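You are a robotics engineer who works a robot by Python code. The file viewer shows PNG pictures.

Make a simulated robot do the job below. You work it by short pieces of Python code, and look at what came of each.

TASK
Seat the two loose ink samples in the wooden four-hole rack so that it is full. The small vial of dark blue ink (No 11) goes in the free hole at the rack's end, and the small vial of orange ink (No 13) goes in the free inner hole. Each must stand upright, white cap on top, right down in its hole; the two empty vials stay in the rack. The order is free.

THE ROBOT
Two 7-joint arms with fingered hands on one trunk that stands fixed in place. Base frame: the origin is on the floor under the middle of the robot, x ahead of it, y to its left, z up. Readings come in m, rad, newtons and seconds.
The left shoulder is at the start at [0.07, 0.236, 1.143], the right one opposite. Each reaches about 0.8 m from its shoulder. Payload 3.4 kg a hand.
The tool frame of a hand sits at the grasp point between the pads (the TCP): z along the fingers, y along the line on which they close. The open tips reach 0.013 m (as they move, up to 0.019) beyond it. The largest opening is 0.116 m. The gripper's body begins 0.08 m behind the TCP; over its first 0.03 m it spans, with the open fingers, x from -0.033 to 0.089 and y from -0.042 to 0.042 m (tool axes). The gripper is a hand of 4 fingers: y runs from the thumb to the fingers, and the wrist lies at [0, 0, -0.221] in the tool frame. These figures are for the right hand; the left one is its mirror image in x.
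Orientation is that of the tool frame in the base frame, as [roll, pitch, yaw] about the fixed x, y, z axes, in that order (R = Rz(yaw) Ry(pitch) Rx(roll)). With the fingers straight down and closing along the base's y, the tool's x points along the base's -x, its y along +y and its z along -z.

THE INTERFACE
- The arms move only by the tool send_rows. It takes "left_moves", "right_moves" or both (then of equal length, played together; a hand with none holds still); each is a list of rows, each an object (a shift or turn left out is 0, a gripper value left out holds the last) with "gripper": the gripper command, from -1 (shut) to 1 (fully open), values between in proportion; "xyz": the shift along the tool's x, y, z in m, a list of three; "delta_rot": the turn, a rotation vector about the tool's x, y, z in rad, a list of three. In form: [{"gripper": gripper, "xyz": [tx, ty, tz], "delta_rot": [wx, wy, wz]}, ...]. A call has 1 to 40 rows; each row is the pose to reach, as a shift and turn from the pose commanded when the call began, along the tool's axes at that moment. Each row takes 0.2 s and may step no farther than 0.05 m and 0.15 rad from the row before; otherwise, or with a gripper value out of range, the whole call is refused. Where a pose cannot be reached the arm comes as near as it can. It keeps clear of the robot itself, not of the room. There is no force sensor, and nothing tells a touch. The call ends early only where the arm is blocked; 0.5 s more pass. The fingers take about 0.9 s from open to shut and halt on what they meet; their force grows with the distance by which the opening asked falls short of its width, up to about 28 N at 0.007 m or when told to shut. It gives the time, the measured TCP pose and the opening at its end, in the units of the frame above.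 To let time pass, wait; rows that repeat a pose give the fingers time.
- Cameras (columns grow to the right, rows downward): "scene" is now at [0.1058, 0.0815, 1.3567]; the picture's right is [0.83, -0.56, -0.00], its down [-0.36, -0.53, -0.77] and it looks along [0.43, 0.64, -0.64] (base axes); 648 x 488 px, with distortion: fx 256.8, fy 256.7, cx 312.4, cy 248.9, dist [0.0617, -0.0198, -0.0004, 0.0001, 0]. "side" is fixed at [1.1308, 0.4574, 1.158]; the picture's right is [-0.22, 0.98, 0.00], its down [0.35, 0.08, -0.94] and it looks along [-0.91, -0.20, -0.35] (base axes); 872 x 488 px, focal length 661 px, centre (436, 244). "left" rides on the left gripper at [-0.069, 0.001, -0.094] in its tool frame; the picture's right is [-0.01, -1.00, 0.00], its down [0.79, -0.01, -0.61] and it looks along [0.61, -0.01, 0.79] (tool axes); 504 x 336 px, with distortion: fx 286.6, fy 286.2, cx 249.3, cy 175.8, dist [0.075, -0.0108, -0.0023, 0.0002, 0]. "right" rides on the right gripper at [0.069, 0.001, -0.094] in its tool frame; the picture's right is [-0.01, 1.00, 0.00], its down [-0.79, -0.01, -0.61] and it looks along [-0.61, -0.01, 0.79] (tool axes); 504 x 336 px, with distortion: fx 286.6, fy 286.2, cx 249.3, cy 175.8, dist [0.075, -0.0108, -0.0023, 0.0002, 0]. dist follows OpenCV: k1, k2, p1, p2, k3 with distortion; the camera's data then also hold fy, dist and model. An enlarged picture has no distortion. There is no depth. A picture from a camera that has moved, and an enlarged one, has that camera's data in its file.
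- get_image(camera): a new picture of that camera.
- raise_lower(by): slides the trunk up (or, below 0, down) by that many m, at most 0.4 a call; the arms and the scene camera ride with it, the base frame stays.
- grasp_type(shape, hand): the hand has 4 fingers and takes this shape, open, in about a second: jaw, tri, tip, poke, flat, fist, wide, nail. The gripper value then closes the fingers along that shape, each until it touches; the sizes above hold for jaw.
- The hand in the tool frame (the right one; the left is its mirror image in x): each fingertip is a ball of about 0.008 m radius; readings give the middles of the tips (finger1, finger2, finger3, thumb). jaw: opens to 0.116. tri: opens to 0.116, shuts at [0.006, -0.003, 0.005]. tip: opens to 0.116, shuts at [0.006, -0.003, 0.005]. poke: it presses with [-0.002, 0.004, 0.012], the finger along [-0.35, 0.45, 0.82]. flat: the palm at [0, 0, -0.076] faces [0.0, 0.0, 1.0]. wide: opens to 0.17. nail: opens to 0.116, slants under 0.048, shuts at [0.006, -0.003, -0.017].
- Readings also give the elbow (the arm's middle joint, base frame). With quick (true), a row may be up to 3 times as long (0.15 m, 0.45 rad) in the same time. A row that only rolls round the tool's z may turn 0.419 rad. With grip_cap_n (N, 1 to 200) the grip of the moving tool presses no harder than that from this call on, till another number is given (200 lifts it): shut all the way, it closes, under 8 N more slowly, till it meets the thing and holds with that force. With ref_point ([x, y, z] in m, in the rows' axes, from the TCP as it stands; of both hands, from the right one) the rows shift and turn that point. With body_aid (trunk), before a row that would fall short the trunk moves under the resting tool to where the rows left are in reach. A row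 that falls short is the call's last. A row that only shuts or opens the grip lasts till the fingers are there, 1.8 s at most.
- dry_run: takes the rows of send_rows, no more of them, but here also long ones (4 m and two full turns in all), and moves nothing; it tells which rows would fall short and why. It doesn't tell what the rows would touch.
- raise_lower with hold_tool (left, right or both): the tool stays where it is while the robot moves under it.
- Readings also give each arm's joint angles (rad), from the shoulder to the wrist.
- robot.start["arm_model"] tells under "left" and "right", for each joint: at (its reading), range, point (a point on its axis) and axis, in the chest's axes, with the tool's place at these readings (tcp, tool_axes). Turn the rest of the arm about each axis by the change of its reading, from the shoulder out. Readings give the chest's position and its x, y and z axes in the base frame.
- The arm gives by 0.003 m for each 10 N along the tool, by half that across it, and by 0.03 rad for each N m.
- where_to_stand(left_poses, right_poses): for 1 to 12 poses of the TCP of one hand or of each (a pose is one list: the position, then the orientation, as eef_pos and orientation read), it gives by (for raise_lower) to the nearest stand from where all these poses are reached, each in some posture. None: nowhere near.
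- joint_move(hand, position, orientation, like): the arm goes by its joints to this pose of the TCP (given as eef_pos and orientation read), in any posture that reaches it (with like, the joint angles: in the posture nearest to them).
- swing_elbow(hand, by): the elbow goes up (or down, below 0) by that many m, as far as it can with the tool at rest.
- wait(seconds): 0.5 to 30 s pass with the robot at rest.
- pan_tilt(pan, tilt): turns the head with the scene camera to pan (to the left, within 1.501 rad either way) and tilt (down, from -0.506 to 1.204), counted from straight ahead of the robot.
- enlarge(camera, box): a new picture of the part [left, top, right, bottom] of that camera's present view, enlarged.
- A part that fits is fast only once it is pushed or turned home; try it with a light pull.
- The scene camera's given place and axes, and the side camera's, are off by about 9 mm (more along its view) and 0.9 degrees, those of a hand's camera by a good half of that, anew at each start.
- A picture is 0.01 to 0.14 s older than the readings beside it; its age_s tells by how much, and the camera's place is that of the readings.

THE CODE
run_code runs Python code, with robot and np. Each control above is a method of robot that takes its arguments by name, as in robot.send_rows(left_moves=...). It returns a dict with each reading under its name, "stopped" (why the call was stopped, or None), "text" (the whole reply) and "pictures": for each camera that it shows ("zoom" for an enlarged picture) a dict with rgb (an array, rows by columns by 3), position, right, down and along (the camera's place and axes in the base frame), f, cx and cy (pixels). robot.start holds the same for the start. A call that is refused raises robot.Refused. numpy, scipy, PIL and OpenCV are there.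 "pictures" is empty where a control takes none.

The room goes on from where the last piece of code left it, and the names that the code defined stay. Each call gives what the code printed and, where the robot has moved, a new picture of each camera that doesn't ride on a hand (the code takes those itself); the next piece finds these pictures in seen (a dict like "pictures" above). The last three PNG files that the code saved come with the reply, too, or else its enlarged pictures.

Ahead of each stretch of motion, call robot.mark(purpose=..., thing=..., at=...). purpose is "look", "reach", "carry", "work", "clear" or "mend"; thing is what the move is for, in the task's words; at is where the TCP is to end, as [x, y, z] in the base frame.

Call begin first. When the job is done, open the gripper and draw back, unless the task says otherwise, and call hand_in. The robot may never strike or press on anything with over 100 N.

Request:
begin()

```text
The code runs in /workdir/runs/start0.
time_s: 0.0
left_eef_pos: [0.3134, 0.4713, 1.0873]
left_orientation: [-3.141, 0.001, -3.139]
left_gripper_width: 0.116
left_shape: jaw
left_fingertips: [[-0.0184, 0.0662, 0.0045], [0.0185, 0.0656, 0.0051], [0.0192, -0.0657, 0.0059], [-0.0192, -0.0659, 0.0054]]
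left_joint angles: [0.625, 2.152, -0.424, 1.937, -1.038, 1.648, -1.48]
left_elbow: [0.0091, 0.472, 1.2729]
right_eef_pos: [0.4656, 0.0954, 1.0595]
right_orientation: [-3.14, -0.001, -3.14]
right_gripper_width: 0.1158
right_shape: jaw
right_fingertips: [[0.0192, 0.0663, 0.006], [-0.0192, 0.0653, 0.0054], [-0.0189, -0.0661, 0.0052], [0.0192, -0.0659, 0.0049]]
right_joint angles: [1.644, -0.18, -1.162, 1.031, 1.426, -1.944, -0.374]
right_elbow: [0.3337, -0.1616, 1.1771]
trunk travel left (down, up): [-0.65, 0.29]
chest position: [0.0021, 0.0023, 1.1428]
chest axes: [[1.0, 0.0004, -0.0021], [-0.0004, 1.0, -0.002], [0.0021, 0.002, 1.0]]
head pan, tilt: [0.977, 0.696]
at 0 s; pictures: scene, side
```

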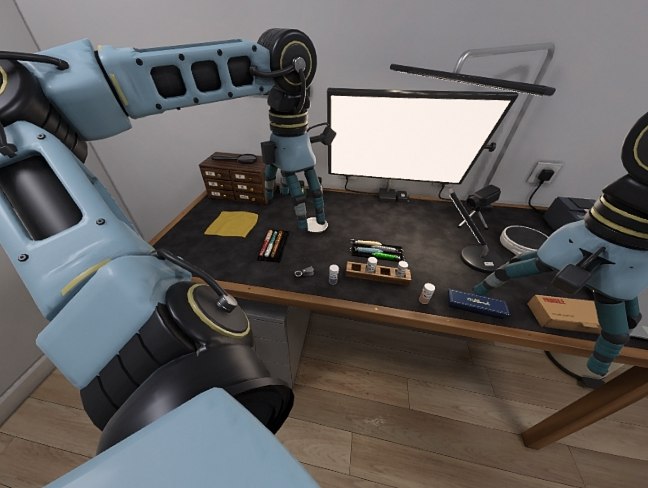

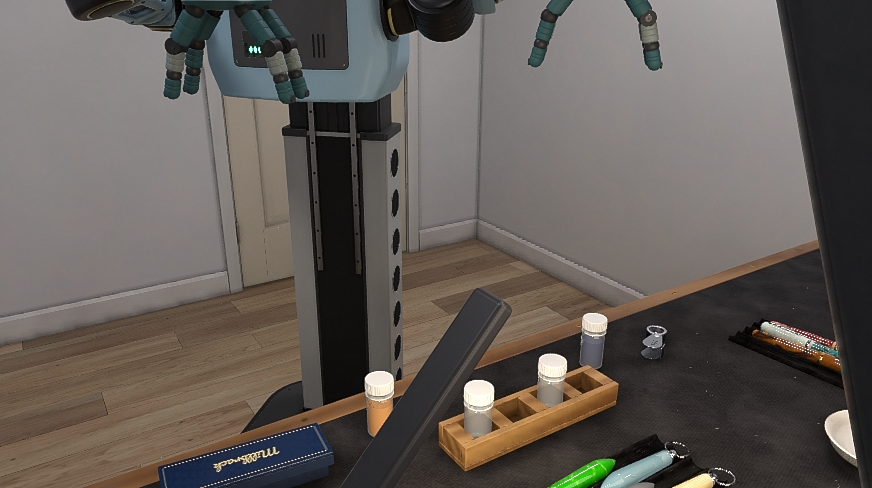

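```python
import json
print(robot.start.keys())
for k,v in robot.start['pictures'].items():
    print(k,{a:b for a,b in v.items() if a!='rgb'})
from PIL import Image
def save(p,n): Image.fromarray(np.asarray(p['rgb']).astype(np.uint8)).save(n)
z1=robot.enlarge(camera='scene',box=[315,235,445,320])
z2=robot.enlarge(camera='side',box=[350,295,640,480])
for z in (z1,z2):
    print({a:b for a,b in z['pictures']['zoom'].items() if a!='rgb'}, z['pictures']['zoom']['rgb'].shape)
print(robot.start['arm_model'])
```

```text
dict_keys(['stopped', 'text', 'time_s', 'left_eef_pos', 'left_orientation', 'left_gripper_width', 'left_shape', 'left_fingertips', 'left_joint angles', 'left_elbow', 'right_eef_pos', 'right_orientation', 'right_gripper_width', 'right_shape', 'right_fingertips', 'right_joint angles', 'right_elbow', 'trunk travel left (down, up)', 'chest position', 'chest axes', 'head pan, tilt', 'pictures', 'arm_model'])
scene {'position': array([0.1058, 0.0815, 1.3567]), 'right': array([ 8.297e-01, -5.582e-01, -6.000e-04]), 'down': array([-0.3597, -0.5339, -0.7652]), 'along': array([ 0.4268,  0.6351, -0.6438]), 'f': 256.8, 'cx': 312.4, 'cy': 248.9, 'fy': 256.7, 'dist': array([ 0.0617, -0.0198, -0.0004,  0.0001,  0.    ]), 'model': 'radial', 'age_s': 0.045}
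right {'position': array([0.3962, 0.0957, 1.1533]), 'right': array([ 7.6e-03,  1.0e+00, -8.0e-04]), 'down': array([ 0.7955, -0.0056,  0.6059]), 'along': array([ 0.6059, -0.0052, -0.7955]), 'f': 286.6, 'cx': 249.3, 'cy': 175.8, 'fy': 286.2, 'dist': array([ 0.075 , -0.0108, -0.0023,  0.0002,  0.    ]), 'model': 'radial', 'age_s': 0.05}
left {'position': array([0.3846, 0.4715, 1.1817]), 'right': array([ 9.000e-03, -9.999e-01,  5.000e-04]), 'down': array([-0.7932, -0.0069,  0.6089]), 'along': array([-0.6089, -0.006 , -0.7933]), 'f': 286.6, 'cx': 249.3, 'cy': 175.8, 'fy': 286.2, 'dist': array([ 0.075 , -0.0108, -0.0023,  0.0002,  0.    ]), 'model': 'radial', 'age_s': 0.027}
side {'position': array([1.1308, 0.4574, 1.158 ]), 'right': array([-0.2176,  0.976 ,  0.    ]), 'down': array([ 0.3462,  0.0772, -0.935 ]), 'along': array([-0.9126, -0.2035, -0.3547]), 'f': 661.0, 'cx': 436.0, 'cy': 244.0, 'age_s': 0.029}
{'position': array([0.1058, 0.0815, 1.3567]), 'right': array([ 8.297e-01, -5.582e-01, -6.000e-04]), 'down': array([-0.3597, -0.5339, -0.7652]), 'along': array([ 0.4268,  0.6351, -0.6438]), 'f': 1299.8, 'cx': -13.3, 'cy': 99.6, 'age_s': 0.045} (488, 648, 3)
{'position': array([1.1308, 0.4574, 1.158 ]), 'right': array([-0.2176,  0.976 ,  0.    ]), 'down': array([ 0.3462,  0.0772, -0.935 ]), 'along': array([-0.9126, -0.2035, -0.3547]), 'f': 1743.6, 'cx': 280.4, 'cy': -134.5, 'age_s': 0.029} (488, 872, 3)
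{'left': {'at': [0.62396, 2.15217, -0.42324, 1.93819, -1.03865, 1.64672, -1.47986], 'range': [[-1.15192, 2.96706], [-0.40143, 2.56563], [-2.56563, 2.56563], [0.03491, 2.51327], [-2.86234, 2.86234], [-2.00713, 2.00713], [-3.00197, 3.00197]], 'point': [[0.0676, 0.1669, 0.0006], [0.0676, 0.2338, 0.0007], [0.0412, 0.3023, 0.0374], [0.0066, 0.4686, 0.1302], [0.1041, 0.4845, 0.1525], [0.309, 0.466, 0.1688], [0.3092, 0.4662, 0.1138]], 'axis': [[0.0, -1.0, -0.002], [0.8103, -0.0012, 0.5859], [0.3218, -0.8348, -0.4467], [0.1136, 0.5024, -0.8571], [-0.9928, 0.0897, -0.079], [0.0897, 0.996, 0.0038], [-0.0034, -0.0035, 1.0]], 'slides': [False, False, False, False, False, False, False], 'tcp': [0.3097, 0.4667, -0.0526], 'tool_axes': [[-1.0, -0.001, -0.0034], [-0.001, 1.0, 0.0035], [0.0034, 0.0035, -1.0]]}, 'right': {'at': [1.6448, -0.17942, -1.16256, 1.03201, 1.42506, -1.94499, -0.37298], 'range': [[-1.15192, 2.96706], [-0.40143, 2.56563], [-2.56563, 2.56563], [0.03491, 2.51327], [-2.86234, 2.86234], [-2.00713, 2.00713], [-3.00197, 3.00197]], 'point': [[0.0676, -0.1715, -0.0001], [0.0676, -0.2384, -0.0002], [0.1481, -0.2238, 0.0059], [0.3304, -0.1637, 0.0313], [0.3902, -0.0885, 0.0634], [0.4598, 0.0902, 0.1396], [0.4599, 0.0904, 0.0846]], 'axis': [[0.0, -1.0, -0.002], [0.076, 0.002, -0.9971], [0.9811, 0.1784, 0.0751], [0.0009, -0.3925, 0.9198], [0.3372, 0.866, 0.3692], [0.9316, -0.3635, 0.0018], [0.0031, 0.003, -1.0]], 'slides': [False, False, False, False, False, False, False], 'tcp': [0.4604, 0.0909, -0.0818], 'tool_axes': [[-1.0, -0.0009, -0.0031], [-0.0009, 1.0, 0.003], [0.0031, 0.003, -1.0]]}}
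at 0 s; pictures: 002_zoom.png, 003_zoom.png
```

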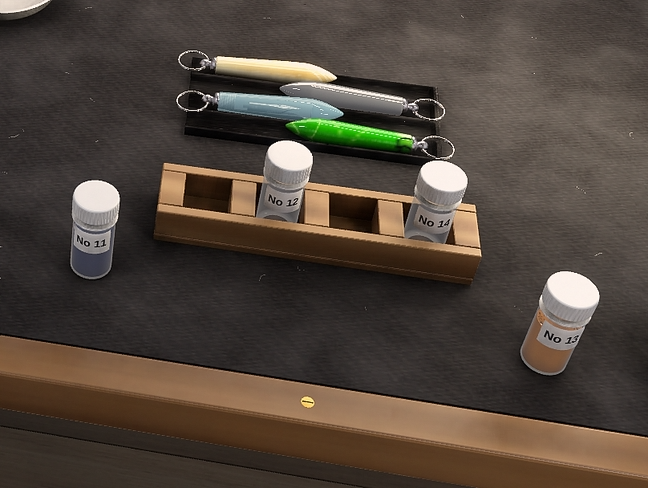

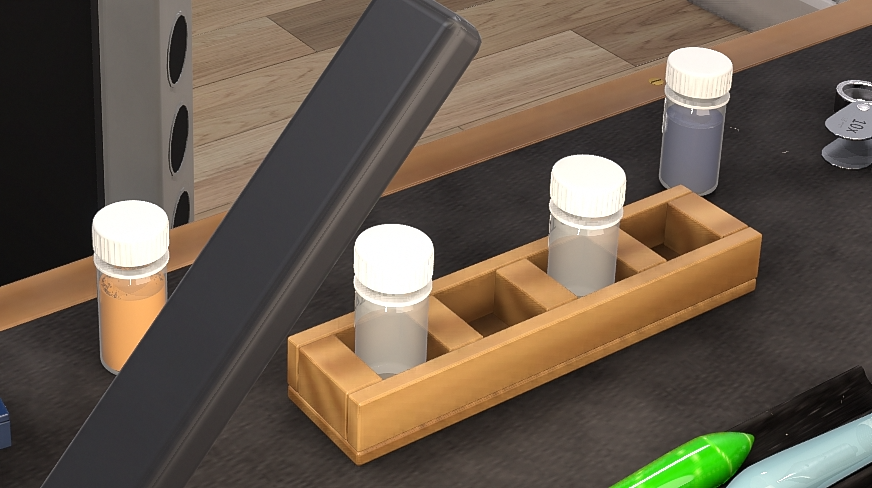

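```python
import cv2
def ray(p,u,v):
    if 'dist' in p and p['dist'] is not None:
        K=np.array([[p['f'],0,p['cx']],[0,p.get('fy',p['f']),p['cy']],[0,0,1]])
        x,y=cv2.undistortPoints(np.array([[[u,v]]],float),K,np.array(p['dist']))[0,0]
    else:
        x,y=(u-p['cx'])/p['f'],(v-p['cy'])/p['f']
    d=np.array(p['along'])+x*np.array(p['right'])+y*np.array(p['down'])
    return np.array(p['position']),d/np.linalg.norm(d)
def tri(*rs):
    A=np.zeros((3,3));b=np.zeros(3)
    for o,d in rs:
        M=np.eye(3)-np.outer(d,d);A+=M;b+=M@o
    X=np.linalg.solve(A,b)
    return X,[float(np.linalg.norm(np.cross(X-o,d))) for o,d in rs]
def onz(p,u,v,z):
    o,d=ray(p,u,v);return o+d*(z-o[2])/d[2]
def proj(p,X):
    d=np.array(X)-np.array(p['position']);c=np.array([d@p['right'],d@p['down'],d@p['along']])
    if 'dist' in p and p['dist'] is not None:
        K=np.array([[p['f'],0,p['cx']],[0,p.get('fy',p['f']),p['cy']],[0,0,1]])
        return cv2.projectPoints(c[None],np.zeros(3),np.zeros(3),K,np.array(p['dist']))[0][0,0]
    return np.array([p['cx']+p['f']*c[0]/c[2],p['cy']+p['f']*c[1]/c[2]])
np.set_printoptions(precision=4,suppress=True)
A=z1['pictures']['zoom'];B=z2['pictures']['zoom']
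pts={'cap11':((96,195),(700,60)),'cap12':((289,154),(588,170)),'cap14':((443,177),(394,240)),'cap13':((572,288),(131,216)),
'rack_end_near_top':((159,205),(683,186)),'rack_end_far_top':((163,163),(760,233)),'rack_14_near_top':((480,250),(289,339)),'rack14_far_top':((478,204),(358,403)),}
for k,(a,b) in pts.items():
    print(k,*tri(ray(A,*a),ray(B,*b)))
for c in ('left','right'):
    save(robot.start['pictures'][c],c+'.png')
```

```text
cap11 [0.46   0.4901 0.8285] [0.004577979084878583, 0.004577979084878533]
cap12 [0.572  0.4496 0.8351] [0.003869782096072329, 0.0038697820960722075]
cap14 [0.6332 0.3875 0.8347] [0.0021832316949203174, 0.0021832316949203213]
cap13 [0.6297 0.2941 0.8286] [0.0017349371570365255, 0.0017349371570364758]
rack_end_near_top [0.5082 0.4866 0.7964] [0.004966565287734519, 0.00496656528773471]
rack_end_far_top [0.535  0.5151 0.7955] [0.004735420429324347, 0.004735420429324398]
rack_14_near_top [0.6419 0.3547 0.7963] [0.0032897060365461093, 0.003289706036546182]
rack14_far_top [0.6711 0.3824 0.7964] [0.0018227690822253933, 0.0018227690822252307]
at 0 s; pictures: left.png, right.png
```

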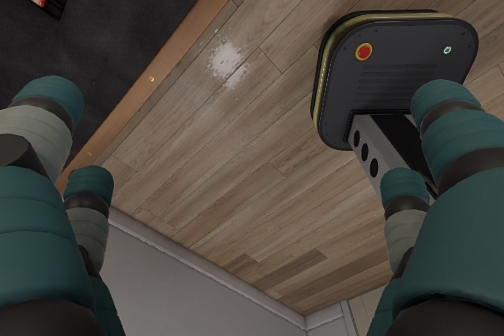

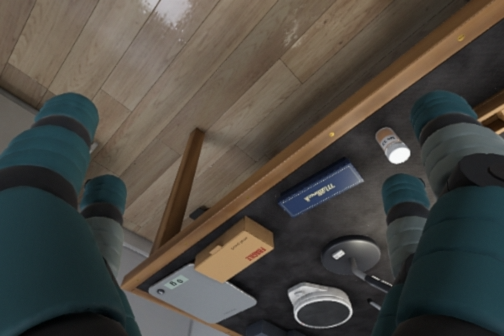

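```python
S0=robot.start['pictures']['scene'];D0=robot.start['pictures']['side']
print('lamp tip',tri(ray(S0,451,191),ray(D0,492,300)))
print('lamp base',onz(S0,478,258,0.775), 'lamp joint', onz(S0,482,245,0.80))
z3=robot.enlarge(camera='scene',box=[380,130,580,280])
z4=robot.enlarge(camera='scene',box=[240,100,400,250])
z5=robot.enlarge(camera='side',box=[130,0,350,120])
```

```text
lamp tip (array([0.8081, 0.4187, 1.0038]), [0.0023368381907260412, 0.00233683819072588])
lamp base [0.9191 0.3106 0.775 ] lamp joint [0.9572 0.3299 0.8   ]
at 0 s; pictures: 004_zoom.png, 005_zoom.png, 006_zoom.png
```

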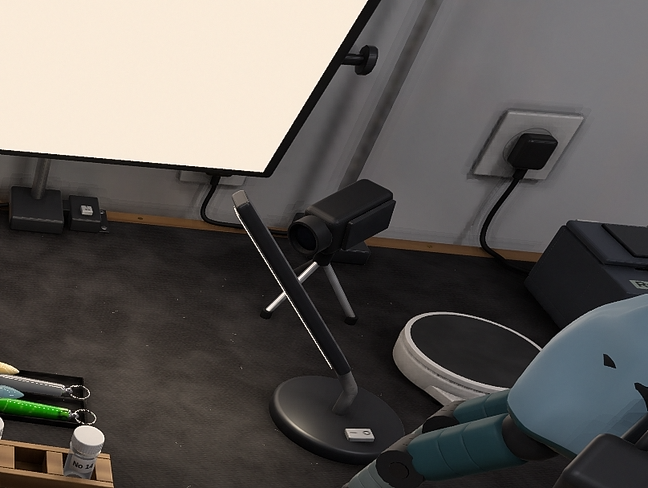

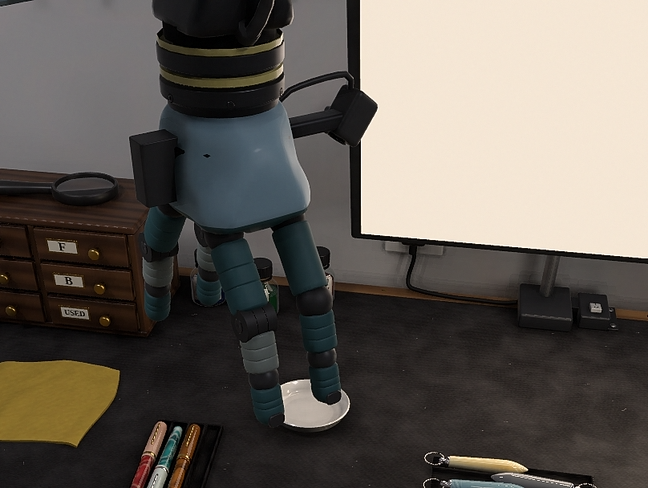

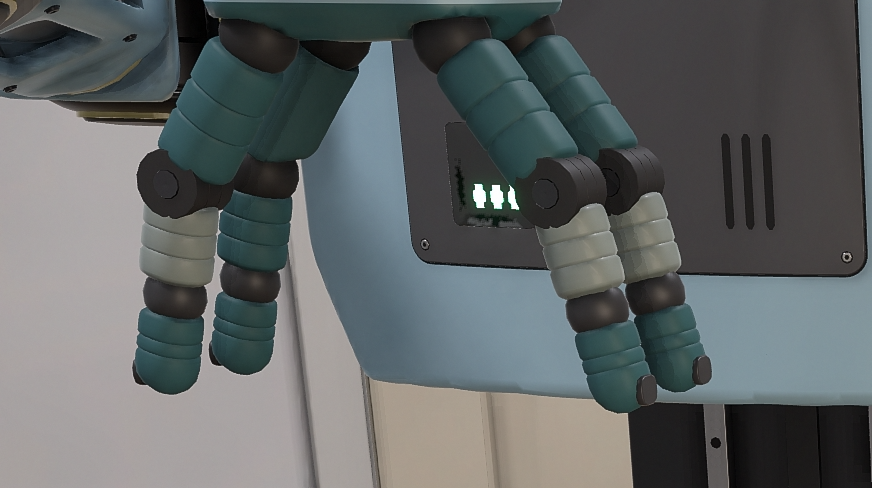

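```python
from scipy.spatial.transform import Rotation as Ro
def Rof(o): return Ro.from_euler('xyz',o).as_matrix()
def eul(R): return Ro.from_matrix(R).as_euler('xyz')
def Rtool(yaw,tilt):
    # yaw: direction of tool y turned from base +y about z ; tilt: fingers lean toward tool -x
    R0=np.diag([-1.,1,-1])
    return Ro.from_euler('z',yaw,degrees=True).as_matrix()@R0@Ro.from_euler('y',-tilt,degrees=True).as_matrix()
print(Rtool(-45,20))
st=robot.start
P={'blue':[0.46,0.49,0.825],'h11':[0.5414,0.4806,0.83],'orange':[0.63,0.294,0.825],'h13':[0.6026,0.4185,0.83]}
def rows_to(p0,R0,p1,R1,n,g=None):
    rv=Ro.from_matrix(R0.T@R1).as_rotvec(); d=R0.T@(np.array(p1)-np.array(p0))
    return [dict(xyz=(d*k/n).tolist(),delta_rot=(rv*k/n).tolist()) for k in range(1,n+1)]
p0=np.array(st['left_eef_pos']);R0=Rof(st['left_orientation'])
for tilt in (0,10,20):
    R=Rtool(-45,tilt)
    poses=[list(np.array(v)+[0,0,dz])+list(eul(R)) for v in P.values() for dz in (0,0.07)]
    print(tilt, robot.where_to_stand(left_poses=poses)['text'])
    for k,v in P.items():
        print('  ',k,robot.dry_run(left_moves=rows_to(p0,R0,v,R,14))['text'])
```

```text
[[-0.6645  0.7071  0.2418]
 [ 0.6645  0.7071 -0.2418]
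 [-0.342   0.     -0.9397]]
0 by: None
   blue every row is in reach
left fingertips at the last pose, as now bent (base frame): [[0.52, 0.522, 0.821], [0.493, 0.549, 0.821], [0.399, 0.456, 0.821], [0.426, 0.429, 0.821]]
   h11 every row is in reach
left fingertips at the last pose, as now bent (base frame): [[0.601, 0.512, 0.826], [0.574, 0.539, 0.826], [0.481, 0.446, 0.826], [0.508, 0.419, 0.826]]
   orange every row is in reach
left fingertips at the last pose, as now bent (base frame): [[0.689, 0.326, 0.821], [0.663, 0.353, 0.821], [0.569, 0.259, 0.821], [0.596, 0.232, 0.821]]
   h13 every row is in reach
left fingertips at the last pose, as now bent (base frame): [[0.662, 0.45, 0.826], [0.635, 0.477, 0.826], [0.542, 0.384, 0.826], [0.569, 0.357, 0.826]]
10 by: None
   blue every row is in reach
left fingertips at the last pose, as now bent (base frame): [[0.52, 0.522, 0.824], [0.494, 0.548, 0.818], [0.4, 0.455, 0.818], [0.427, 0.428, 0.824]]
   h11 every row is in reach
left fingertips at the last pose, as now bent (base frame): [[0.601, 0.512, 0.829], [0.575, 0.539, 0.823], [0.482, 0.445, 0.823], [0.508, 0.419, 0.829]]
   orange every row is in reach
left fingertips at the last pose, as now bent (base frame): [[0.69, 0.325, 0.824], [0.663, 0.352, 0.817], [0.57, 0.259, 0.817], [0.596, 0.232, 0.824]]
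   h13 every row is in reach
left fingertips at the last pose, as now bent (base frame): [[0.663, 0.45, 0.829], [0.636, 0.476, 0.823], [0.543, 0.383, 0.822], [0.569, 0.357, 0.829]]
20 by: -0.1
   blue every row is in reach
left fingertips at the last pose, as now bent (base frame): [[0.52, 0.522, 0.828], [0.495, 0.547, 0.815], [0.401, 0.454, 0.815], [0.427, 0.428, 0.828]]
   h11 every row is in reach
left fingertips at the last pose, as now bent (base frame): [[0.601, 0.512, 0.833], [0.576, 0.537, 0.82], [0.483, 0.444, 0.82], [0.508, 0.419, 0.833]]
   orange every row is in reach
left fingertips at the last pose, as now bent (base frame): [[0.69, 0.325, 0.827], [0.665, 0.35, 0.814], [0.571, 0.257, 0.814], [0.596, 0.232, 0.827]]
   h13 every row is in reach
left fingertips at the last pose, as now bent (base frame): [[0.663, 0.45, 0.832], [0.637, 0.475, 0.82], [0.544, 0.382, 0.819], [0.569, 0.357, 0.832]]
at 0 s; pictures: scene, side
```

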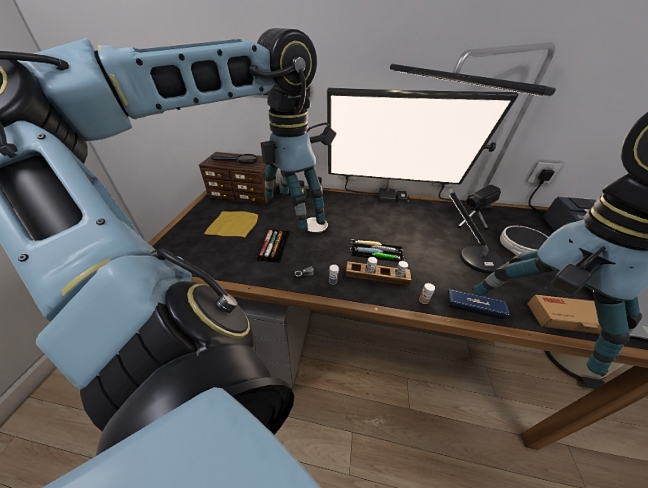

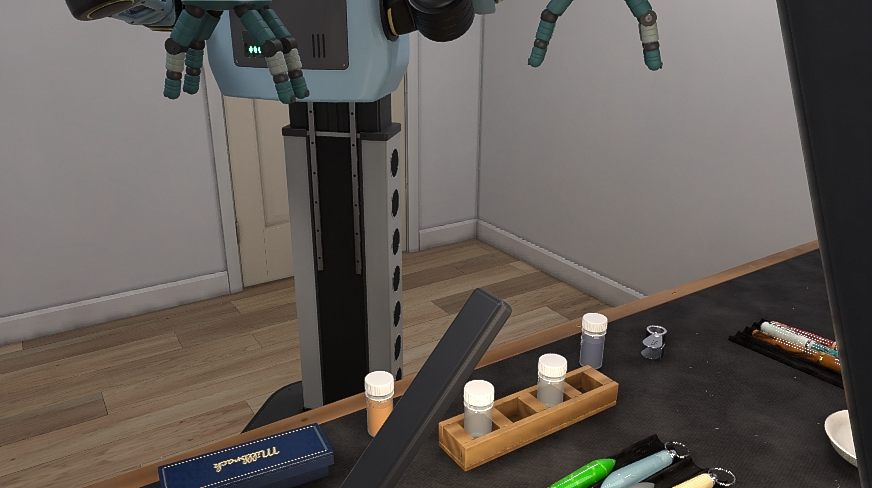

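```python
am=st['arm_model']['left']
def fk(q):
    T=np.eye(4);pts=[]
    for i in range(7):
        a=np.array(am['axis'][i]);a/=np.linalg.norm(a);p=np.array(am['point'][i])
        pts.append((T@np.r_[p,1])[:3])
        R=Ro.from_rotvec(a*(q[i]-am['at'][i])).as_matrix();M=np.eye(4);M[:3,:3]=R;M[:3,3]=p-R@p
        T=T@M
    return (T@np.r_[am['tcp'],1])[:3],T[:3,:3]@np.array(am['tool_axes']).T,np.array(pts)
q=np.array(am['at'])
for q4 in (0.035,0.2,0.4,0.6,0.8,1.0,1.2):
    q[3]=q4;_,_,pp=fk(q);print(q4,np.linalg.norm(pp[5]-pp[1]))
sh=np.array(st['chest position'])+np.array(am['point'][1])
for tilt in (0,10,20):
    R=Rtool(-45,tilt)
    print(tilt,{k:[round(float(np.linalg.norm(np.array(v)+[0,0,dz]-R[:,2]*0.221-sh)),3) for dz in (0,0.1)] for k,v in P.items()})
    for k,v in P.items(): print('   ',k,robot.where_to_stand(left_poses=[list(v)+list(eul(R))])['text'])
```

```text
0.035 0.5779186336440357
0.2 0.5798596731927768
0.4 0.5769390775043007
0.6 0.5682695461605074
0.8 0.5539384345553279
1.0 0.5340902486864195
1.2 0.5089253685543765
0 {'blue': [0.476, 0.466], 'h11': [0.539, 0.531], 'orange': [0.572, 0.563], 'h13': [0.571, 0.563]}
    blue by: -0.1
    h11 by: -0.1
    orange by: None
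    h13 by: None
10 {'blue': [0.47, 0.459], 'h11': [0.53, 0.521], 'orange': [0.549, 0.54], 'h13': [0.556, 0.547]}
    blue by: -0.1
    h11 by: -0.1
    orange by: -0.1
    h13 by: -0.1
20 {'blue': [0.469, 0.456], 'h11': [0.524, 0.514], 'orange': [0.531, 0.519], 'h13': [0.545, 0.534]}
    blue by: -0.1
    h11 by: -0.1
    orange by: -0.1
    h13 by: -0.1
at 0 s; pictures: scene, side
```

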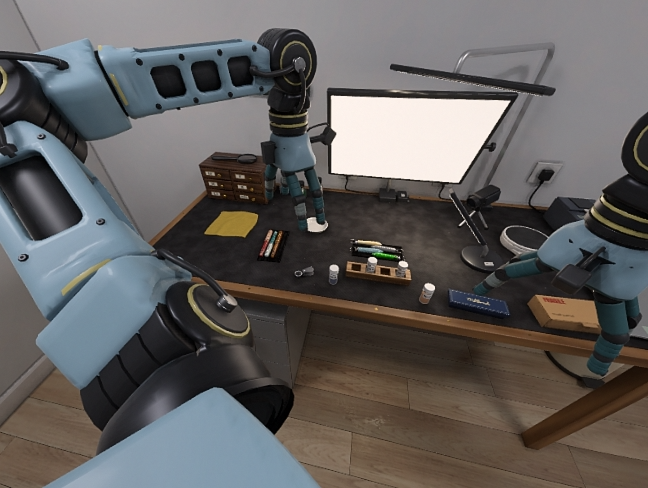

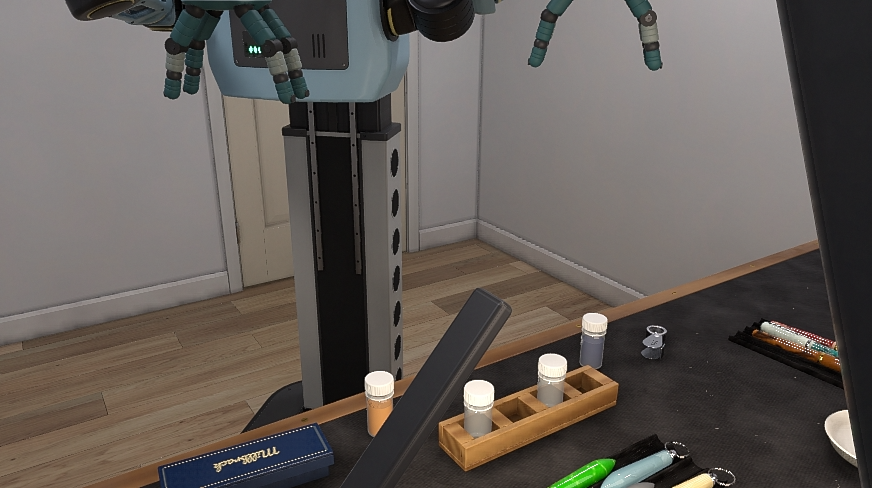

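```python
robot.mark(purpose='reach',thing='small vial of dark blue ink (No 11)',at=[0.46,0.49,0.825])
r=robot.grasp_type(shape='tip',hand='left')
print(r['text'])
L=robot.get_image(camera='left')['pictures']['left'];save(L,'left.png')
```

```text
time_s: 0.9
left_eef_pos: [0.3137, 0.4715, 1.088]
left_orientation: [-3.139, 0.0, -3.139]
left_gripper_width: 0.116
left_shape: tip
left_fingertips: [[-0.0184, 0.0662, 0.0045], [0.0185, 0.0656, 0.0051], [0.0192, -0.0657, 0.0059], [-0.0192, -0.0659, 0.0054]]
left_joint angles: [0.621, 2.152, -0.421, 1.937, -1.037, 1.648, -1.478]
left_elbow: [0.0144, 0.4704, 1.2754]
right_eef_pos: [0.4654, 0.0946, 1.0591]
right_orientation: [-3.14, -0.001, -3.14]
right_gripper_width: 0.1158
right_shape: jaw
right_fingertips: [[0.0192, 0.0663, 0.006], [-0.0192, 0.0653, 0.0054], [-0.0189, -0.0661, 0.0052], [0.0192, -0.0659, 0.0049]]
right_joint angles: [1.646, -0.18, -1.162, 1.03, 1.426, -1.946, -0.375]
right_elbow: [0.3347, -0.1598, 1.1766]
trunk travel left (down, up): [-0.65, 0.29]
chest position: [0.0021, 0.0023, 1.1428]
chest axes: [[1.0, -0.0001, -0.0021], [0.0001, 1.0, -0.002], [0.0021, 0.002, 1.0]]
head pan, tilt: [0.977, 0.696]
at 1 s; pictures: scene, side, left.png
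```

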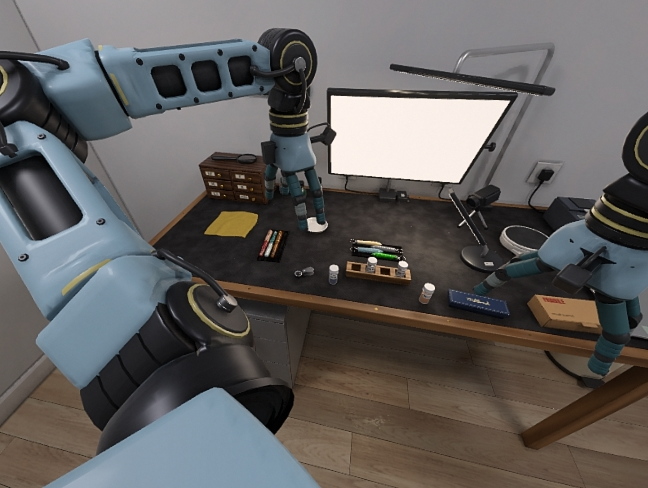

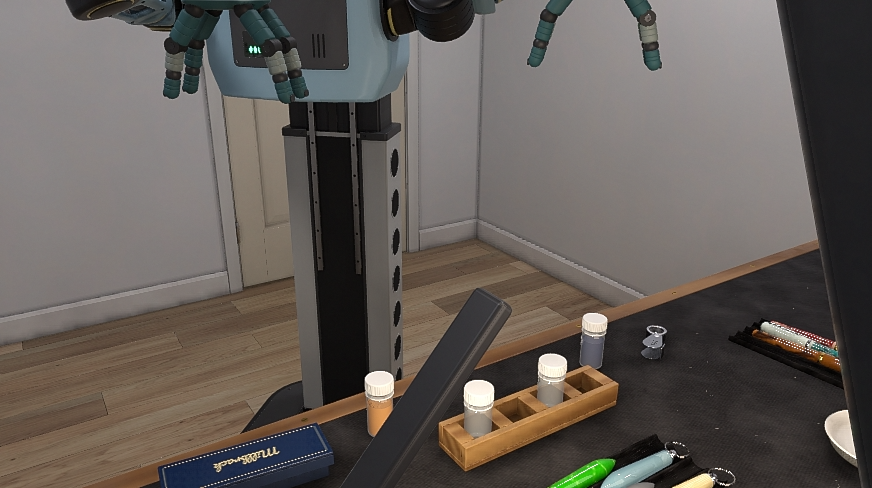

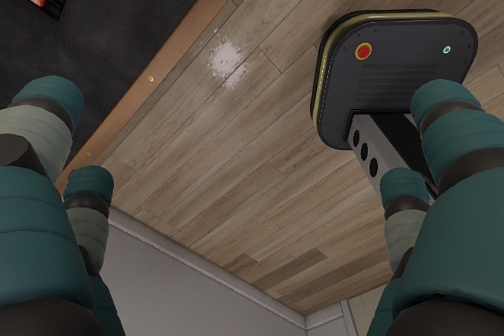

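```python
cur=r
def pose(r=None):
    r=r or cur
    return np.array(r['left_eef_pos']),Rof(r['left_orientation'])
def mkrows(path,Rs,gs=None):
    p0,R0=pose();rows=[]
    for i,(p,R) in enumerate(zip(path,Rs)):
        d=dict(xyz=(R0.T@(np.array(p)-p0)).tolist(),delta_rot=Ro.from_matrix(R0.T@R).as_rotvec().tolist())
        if gs is not None and gs[i] is not None: d['gripper']=float(gs[i])
        rows.append(d)
    return rows
def ease(n):
    t=np.arange(1,n+1)/n; return 0.5*t+0.5*(3*t**2-2*t**3)
def line(p1,R1,n,g0=None,g1=None):
    p0,R0=pose();s=ease(n);rv=Ro.from_matrix(R0.T@R1).as_rotvec()
    return mkrows([p0+(np.array(p1)-p0)*a for a in s],[R0@Ro.from_rotvec(rv*a).as_matrix() for a in s],None if g1 is None else [g0+(g1-g0)*a for a in s])
def show(r):
    for k in ('stopped','time_s','left_eef_pos','left_orientation','left_gripper_width','left_fingertips','left_joint angles','left_elbow','chest position'): print(k,r[k])
def go(rows,**kw):
    global cur
    cur=robot.send_rows(left_moves=rows,**kw);show(cur);return cur
shots={}
def snap(name):
    g=robot.get_image(camera='left');p=g['pictures']['left'];p['pose']=pose();p['tips']=np.array(cur['left_fingertips']);shots[name]=p
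    im=Image.fromarray(np.asarray(p['rgb']).astype(np.uint8));im.resize((1008,672),Image.BICUBIC).save(name+'.png');return p
Rg=Rtool(-45,15)
rows=line([0.455,0.495,0.91],Rg,9,1,0.0)
print(robot.dry_run(left_moves=rows)['text'])
go(rows)
snap('a1');
```

```text
every row is in reach
left fingertips at the last pose, as now bent (base frame): [[0.515, 0.527, 0.911], [0.489, 0.553, 0.901], [0.396, 0.459, 0.901], [0.422, 0.433, 0.91]]
stopped None
time_s 3.5
left_eef_pos [0.455, 0.4948, 0.9091]
left_orientation [3.139, 0.263, 2.358]
left_gripper_width 0.0574
left_fingertips [[-0.0193, 0.0368, 0.0042], [0.0183, 0.0366, 0.0041], [0.0187, -0.0367, 0.0045], [-0.0191, -0.037, 0.0043]]
left_joint angles [0.475, 1.484, -0.459, 1.543, -1.466, 1.398, -2.36]
left_elbow [0.1087, 0.5106, 1.1217]
chest position [0.0025, 0.0025, 1.1428]
at 3 s; pictures: scene, side, a1.png
```

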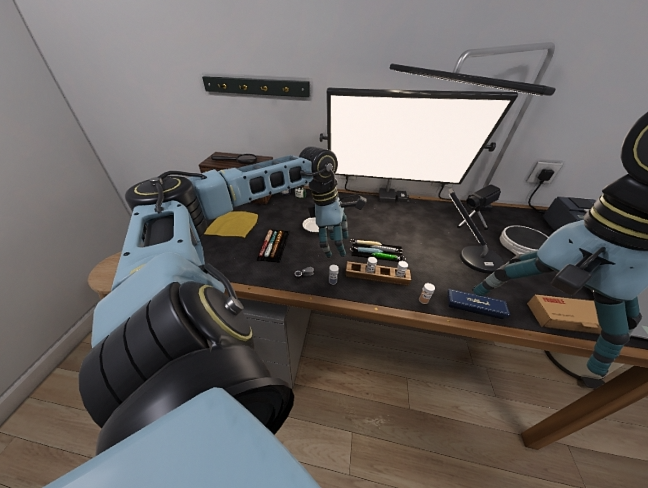

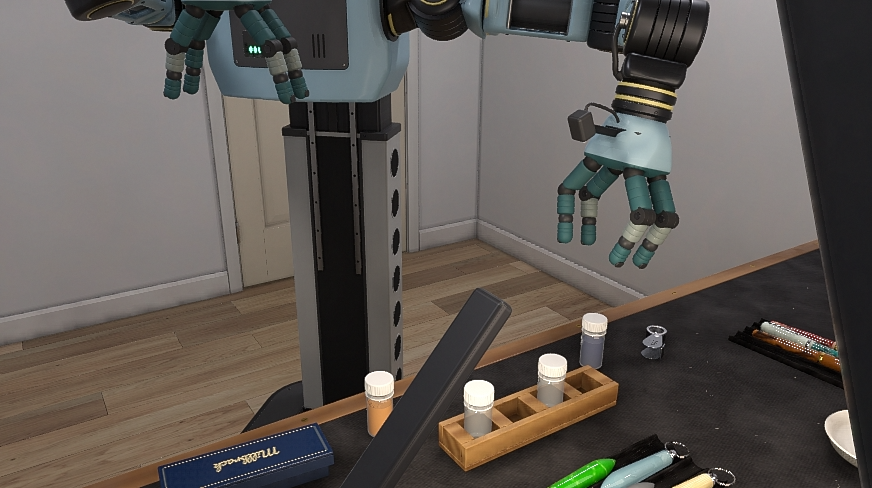

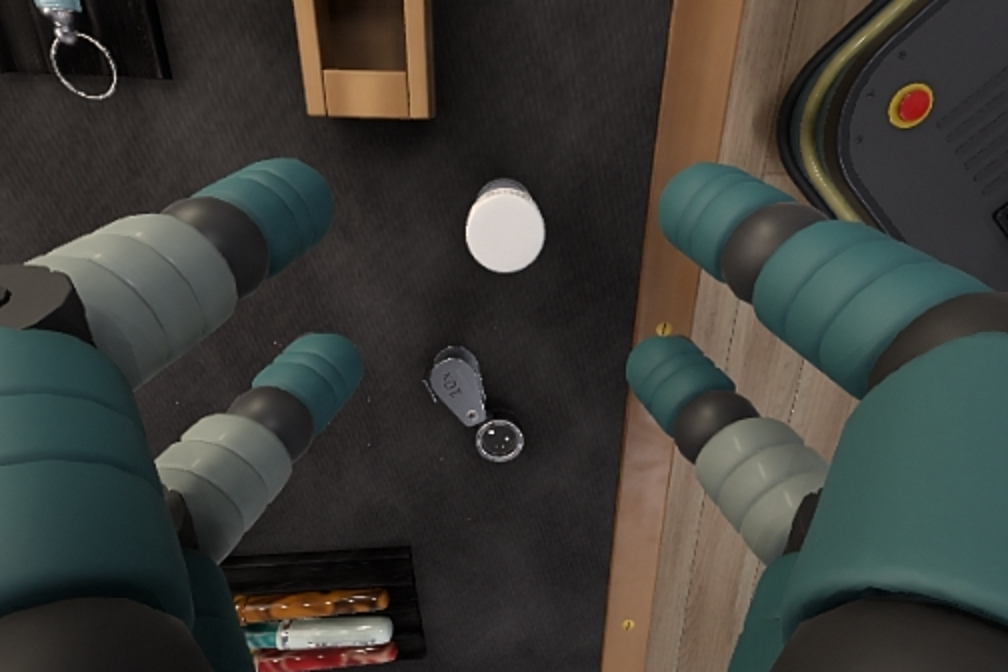

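```python
def zoom(cam,box):
    p=robot.enlarge(camera=cam,box=box)['pictures']['zoom'];p['pose']=pose();p['tips']=np.array(cur['left_fingertips']);return p
def overlay(p,balls,name,scale=1,pts=()):
    im=np.asarray(p['rgb']).astype(np.uint8).copy()
    im=cv2.resize(im,None,fx=scale,fy=scale,interpolation=cv2.INTER_CUBIC)
    for c,rad in balls:
        d=c-p['position'];n=d/np.linalg.norm(d);a=np.cross(n,[0.3,0.5,0.8]);a/=np.linalg.norm(a);b=np.cross(n,a)
        for t in np.linspace(0,2*np.pi,40,endpoint=False):
            u=(proj(p,c+rad*(a*np.cos(t)+b*np.sin(t)))+0.5)*scale-0.5
            cv2.circle(im,(int(round(u[0])),int(round(u[1]))),1,(255,0,0),-1)
    for X in pts:
        u=(proj(p,X)+0.5)*scale-0.5;cv2.circle(im,(int(round(u[0])),int(round(u[1]))),1,(0,255,0),-1)
    Image.fromarray(im).save(name)
a1=shots['a1'];p,R=a1['pose']
print({k:v for k,v in a1.items() if k not in('rgb',)})
overlay(a1,[(p+R@t,0.008) for t in a1['tips']],'o1.png',3)
for z in (0.824,0.8285,0.833):
    c=onz(a1,252.5,115,z);print(c,np.linalg.norm(onz(a1,232.7,115,z)-onz(a1,272.3,115,z)))
za=zoom('left',[130,0,340,140]);save(za,'za.png')
zs=zoom('side',[530,190,700,400]);save(zs,'zs.png')
```

```text
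{'position': array([0.4886, 0.466 , 1.0178]), 'right': array([-0.7008, -0.7135,  0.0013]), 'down': array([-0.6594,  0.6485,  0.3804]), 'along': array([-0.2723,  0.2656, -0.9248]), 'f': 286.6, 'cx': 249.3, 'cy': 175.8, 'fy': 286.2, 'dist': array([ 0.075 , -0.0108, -0.0023,  0.0002,  0.    ]), 'model': 'radial', 'age_s': 0.049, 'pose': (array([0.455 , 0.4948, 0.9091]), array([[-0.684 ,  0.7053,  0.186 ],
       [ 0.6816,  0.7089, -0.1817],
       [-0.26  ,  0.0025, -0.9656]])), 'tips': array([[-0.0193,  0.0368,  0.0042],
       [ 0.0183,  0.0366,  0.0041],
       [ 0.0187, -0.0367,  0.0045],
       [-0.0191, -0.037 ,  0.0043]])}
[0.4615 0.4892 0.824 ] 0.02651850646424397
[0.4621 0.4887 0.8285] 0.025902751670182567
[0.4627 0.4882 0.833 ] 0.025286996876121168
at 3 s; pictures: o1.png, za.png, zs.png
```

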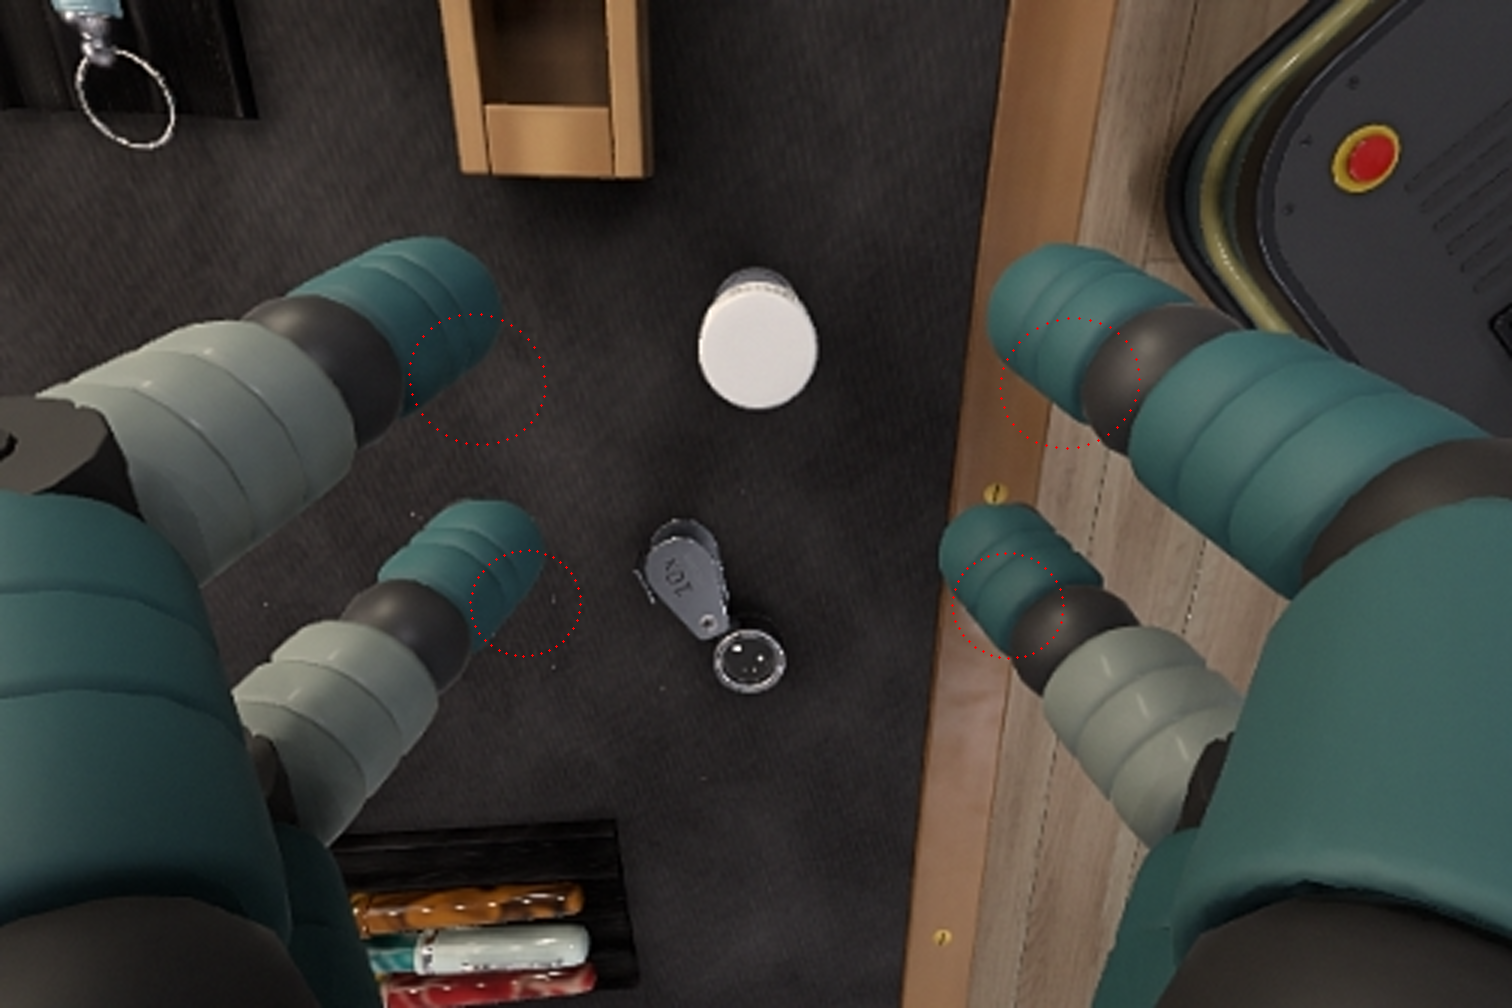

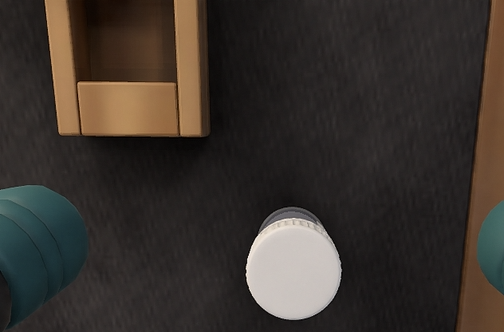

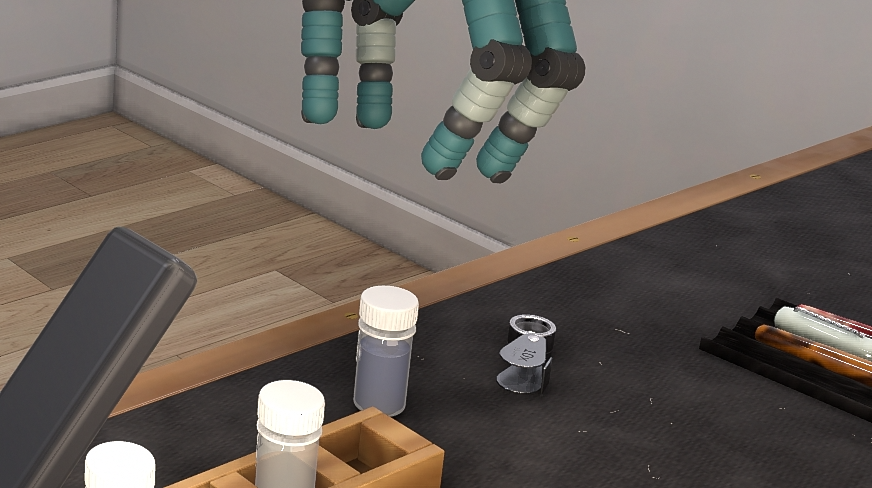

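```python
Z={}
for i,(u,v) in enumerate([(145,100),(160,185),(333,185),(352,103)]):
    Z['h1_t%d'%i]=zoom('left',[u-45,v-30,u+45,v+30])
Z['s1_tips']=zoom('side',[535,200,685,284])
Z['c1_tips']=zoom('scene',[300,215,408,296])
Z['s1_rack']=zoom('side',[430,345,630,475])
Z['c1_rack']=zoom('scene',[320,225,428,306])
Z['h1_rack']=zoom('left',[140,0,260,80])
def arr(p): return np.asarray(p['rgb']).astype(np.uint8)
Image.fromarray(np.vstack([np.hstack([arr(Z['h1_t0']),arr(Z['h1_t3'])]),np.hstack([arr(Z['h1_t1']),arr(Z['h1_t2'])])])).save('m1.png')
save(Z['s1_tips'],'m2.png');save(Z['c1_tips'],'m3.png')
for k,v in Z.items(): print(k,v['f'],v['cx'],v['cy'],v['along'],v['rgb'].shape)
```

```text
h1_t0 1596.1 821.9 580.9 [-0.2723  0.2656 -0.9248] (332, 504, 3)
h1_t1 1587.3 740.7 114.7 [-0.2723  0.2656 -0.9248] (332, 504, 3)
h1_t2 1587.3 -206.3 114.7 [-0.2723  0.2656 -0.9248] (332, 504, 3)
h1_t3 1593.8 -308.6 564.1 [-0.2723  0.2656 -0.9248] (332, 504, 3)
s1_tips 3840.1 -574.9 255.6 [-0.9126 -0.2035 -0.3547] (488, 872, 3)
c1_tips 1548.1 75.4 203.8 [ 0.4269  0.6348 -0.644 ] (488, 648, 3)
s1_rack 2481.3 83.1 -379.1 [-0.9126 -0.2035 -0.3547] (488, 872, 3)
c1_rack 1549.7 -43.5 143.9 [ 0.4269  0.6348 -0.644 ] (488, 648, 3)
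h1_rack 1225.9 458.5 732.0 [-0.2723  0.2656 -0.9248] (332, 504, 3)
at 3 s; pictures: m1.png, m2.png, m3.png
```

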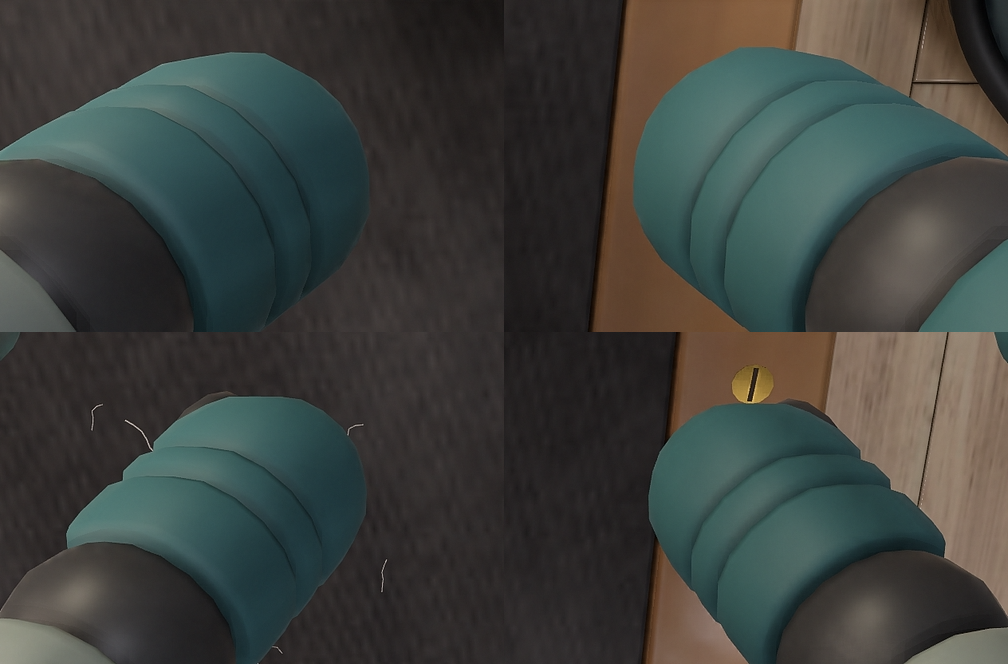

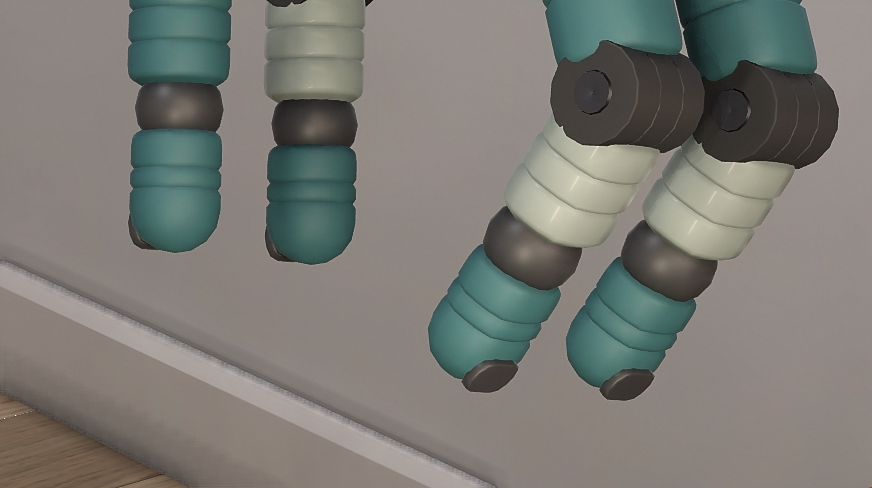

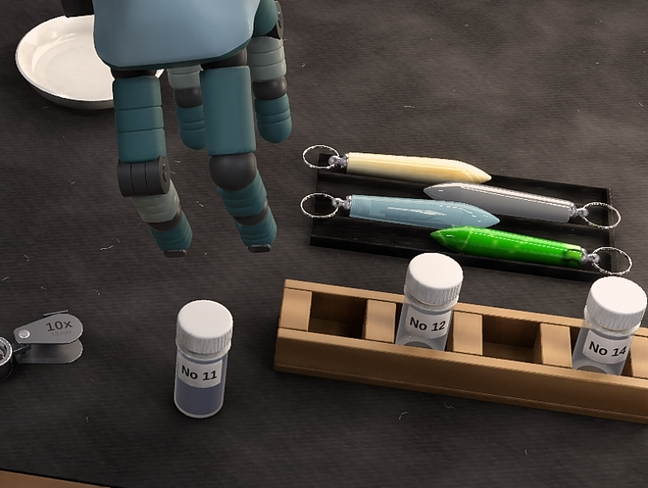

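```python
def up(p,name,s=2,box=None):
    im=Image.fromarray(arr(p))
    if box: im=im.crop(box)
    im.resize((im.width*s,im.height*s),Image.BICUBIC).save(name)
up(Z['s1_rack'],'m1.png');up(Z['c1_rack'],'m2.png');up(Z['h1_rack'],'m3.png')
```

```text
at 3 s; pictures: m1.png, m2.png, m3.png
```

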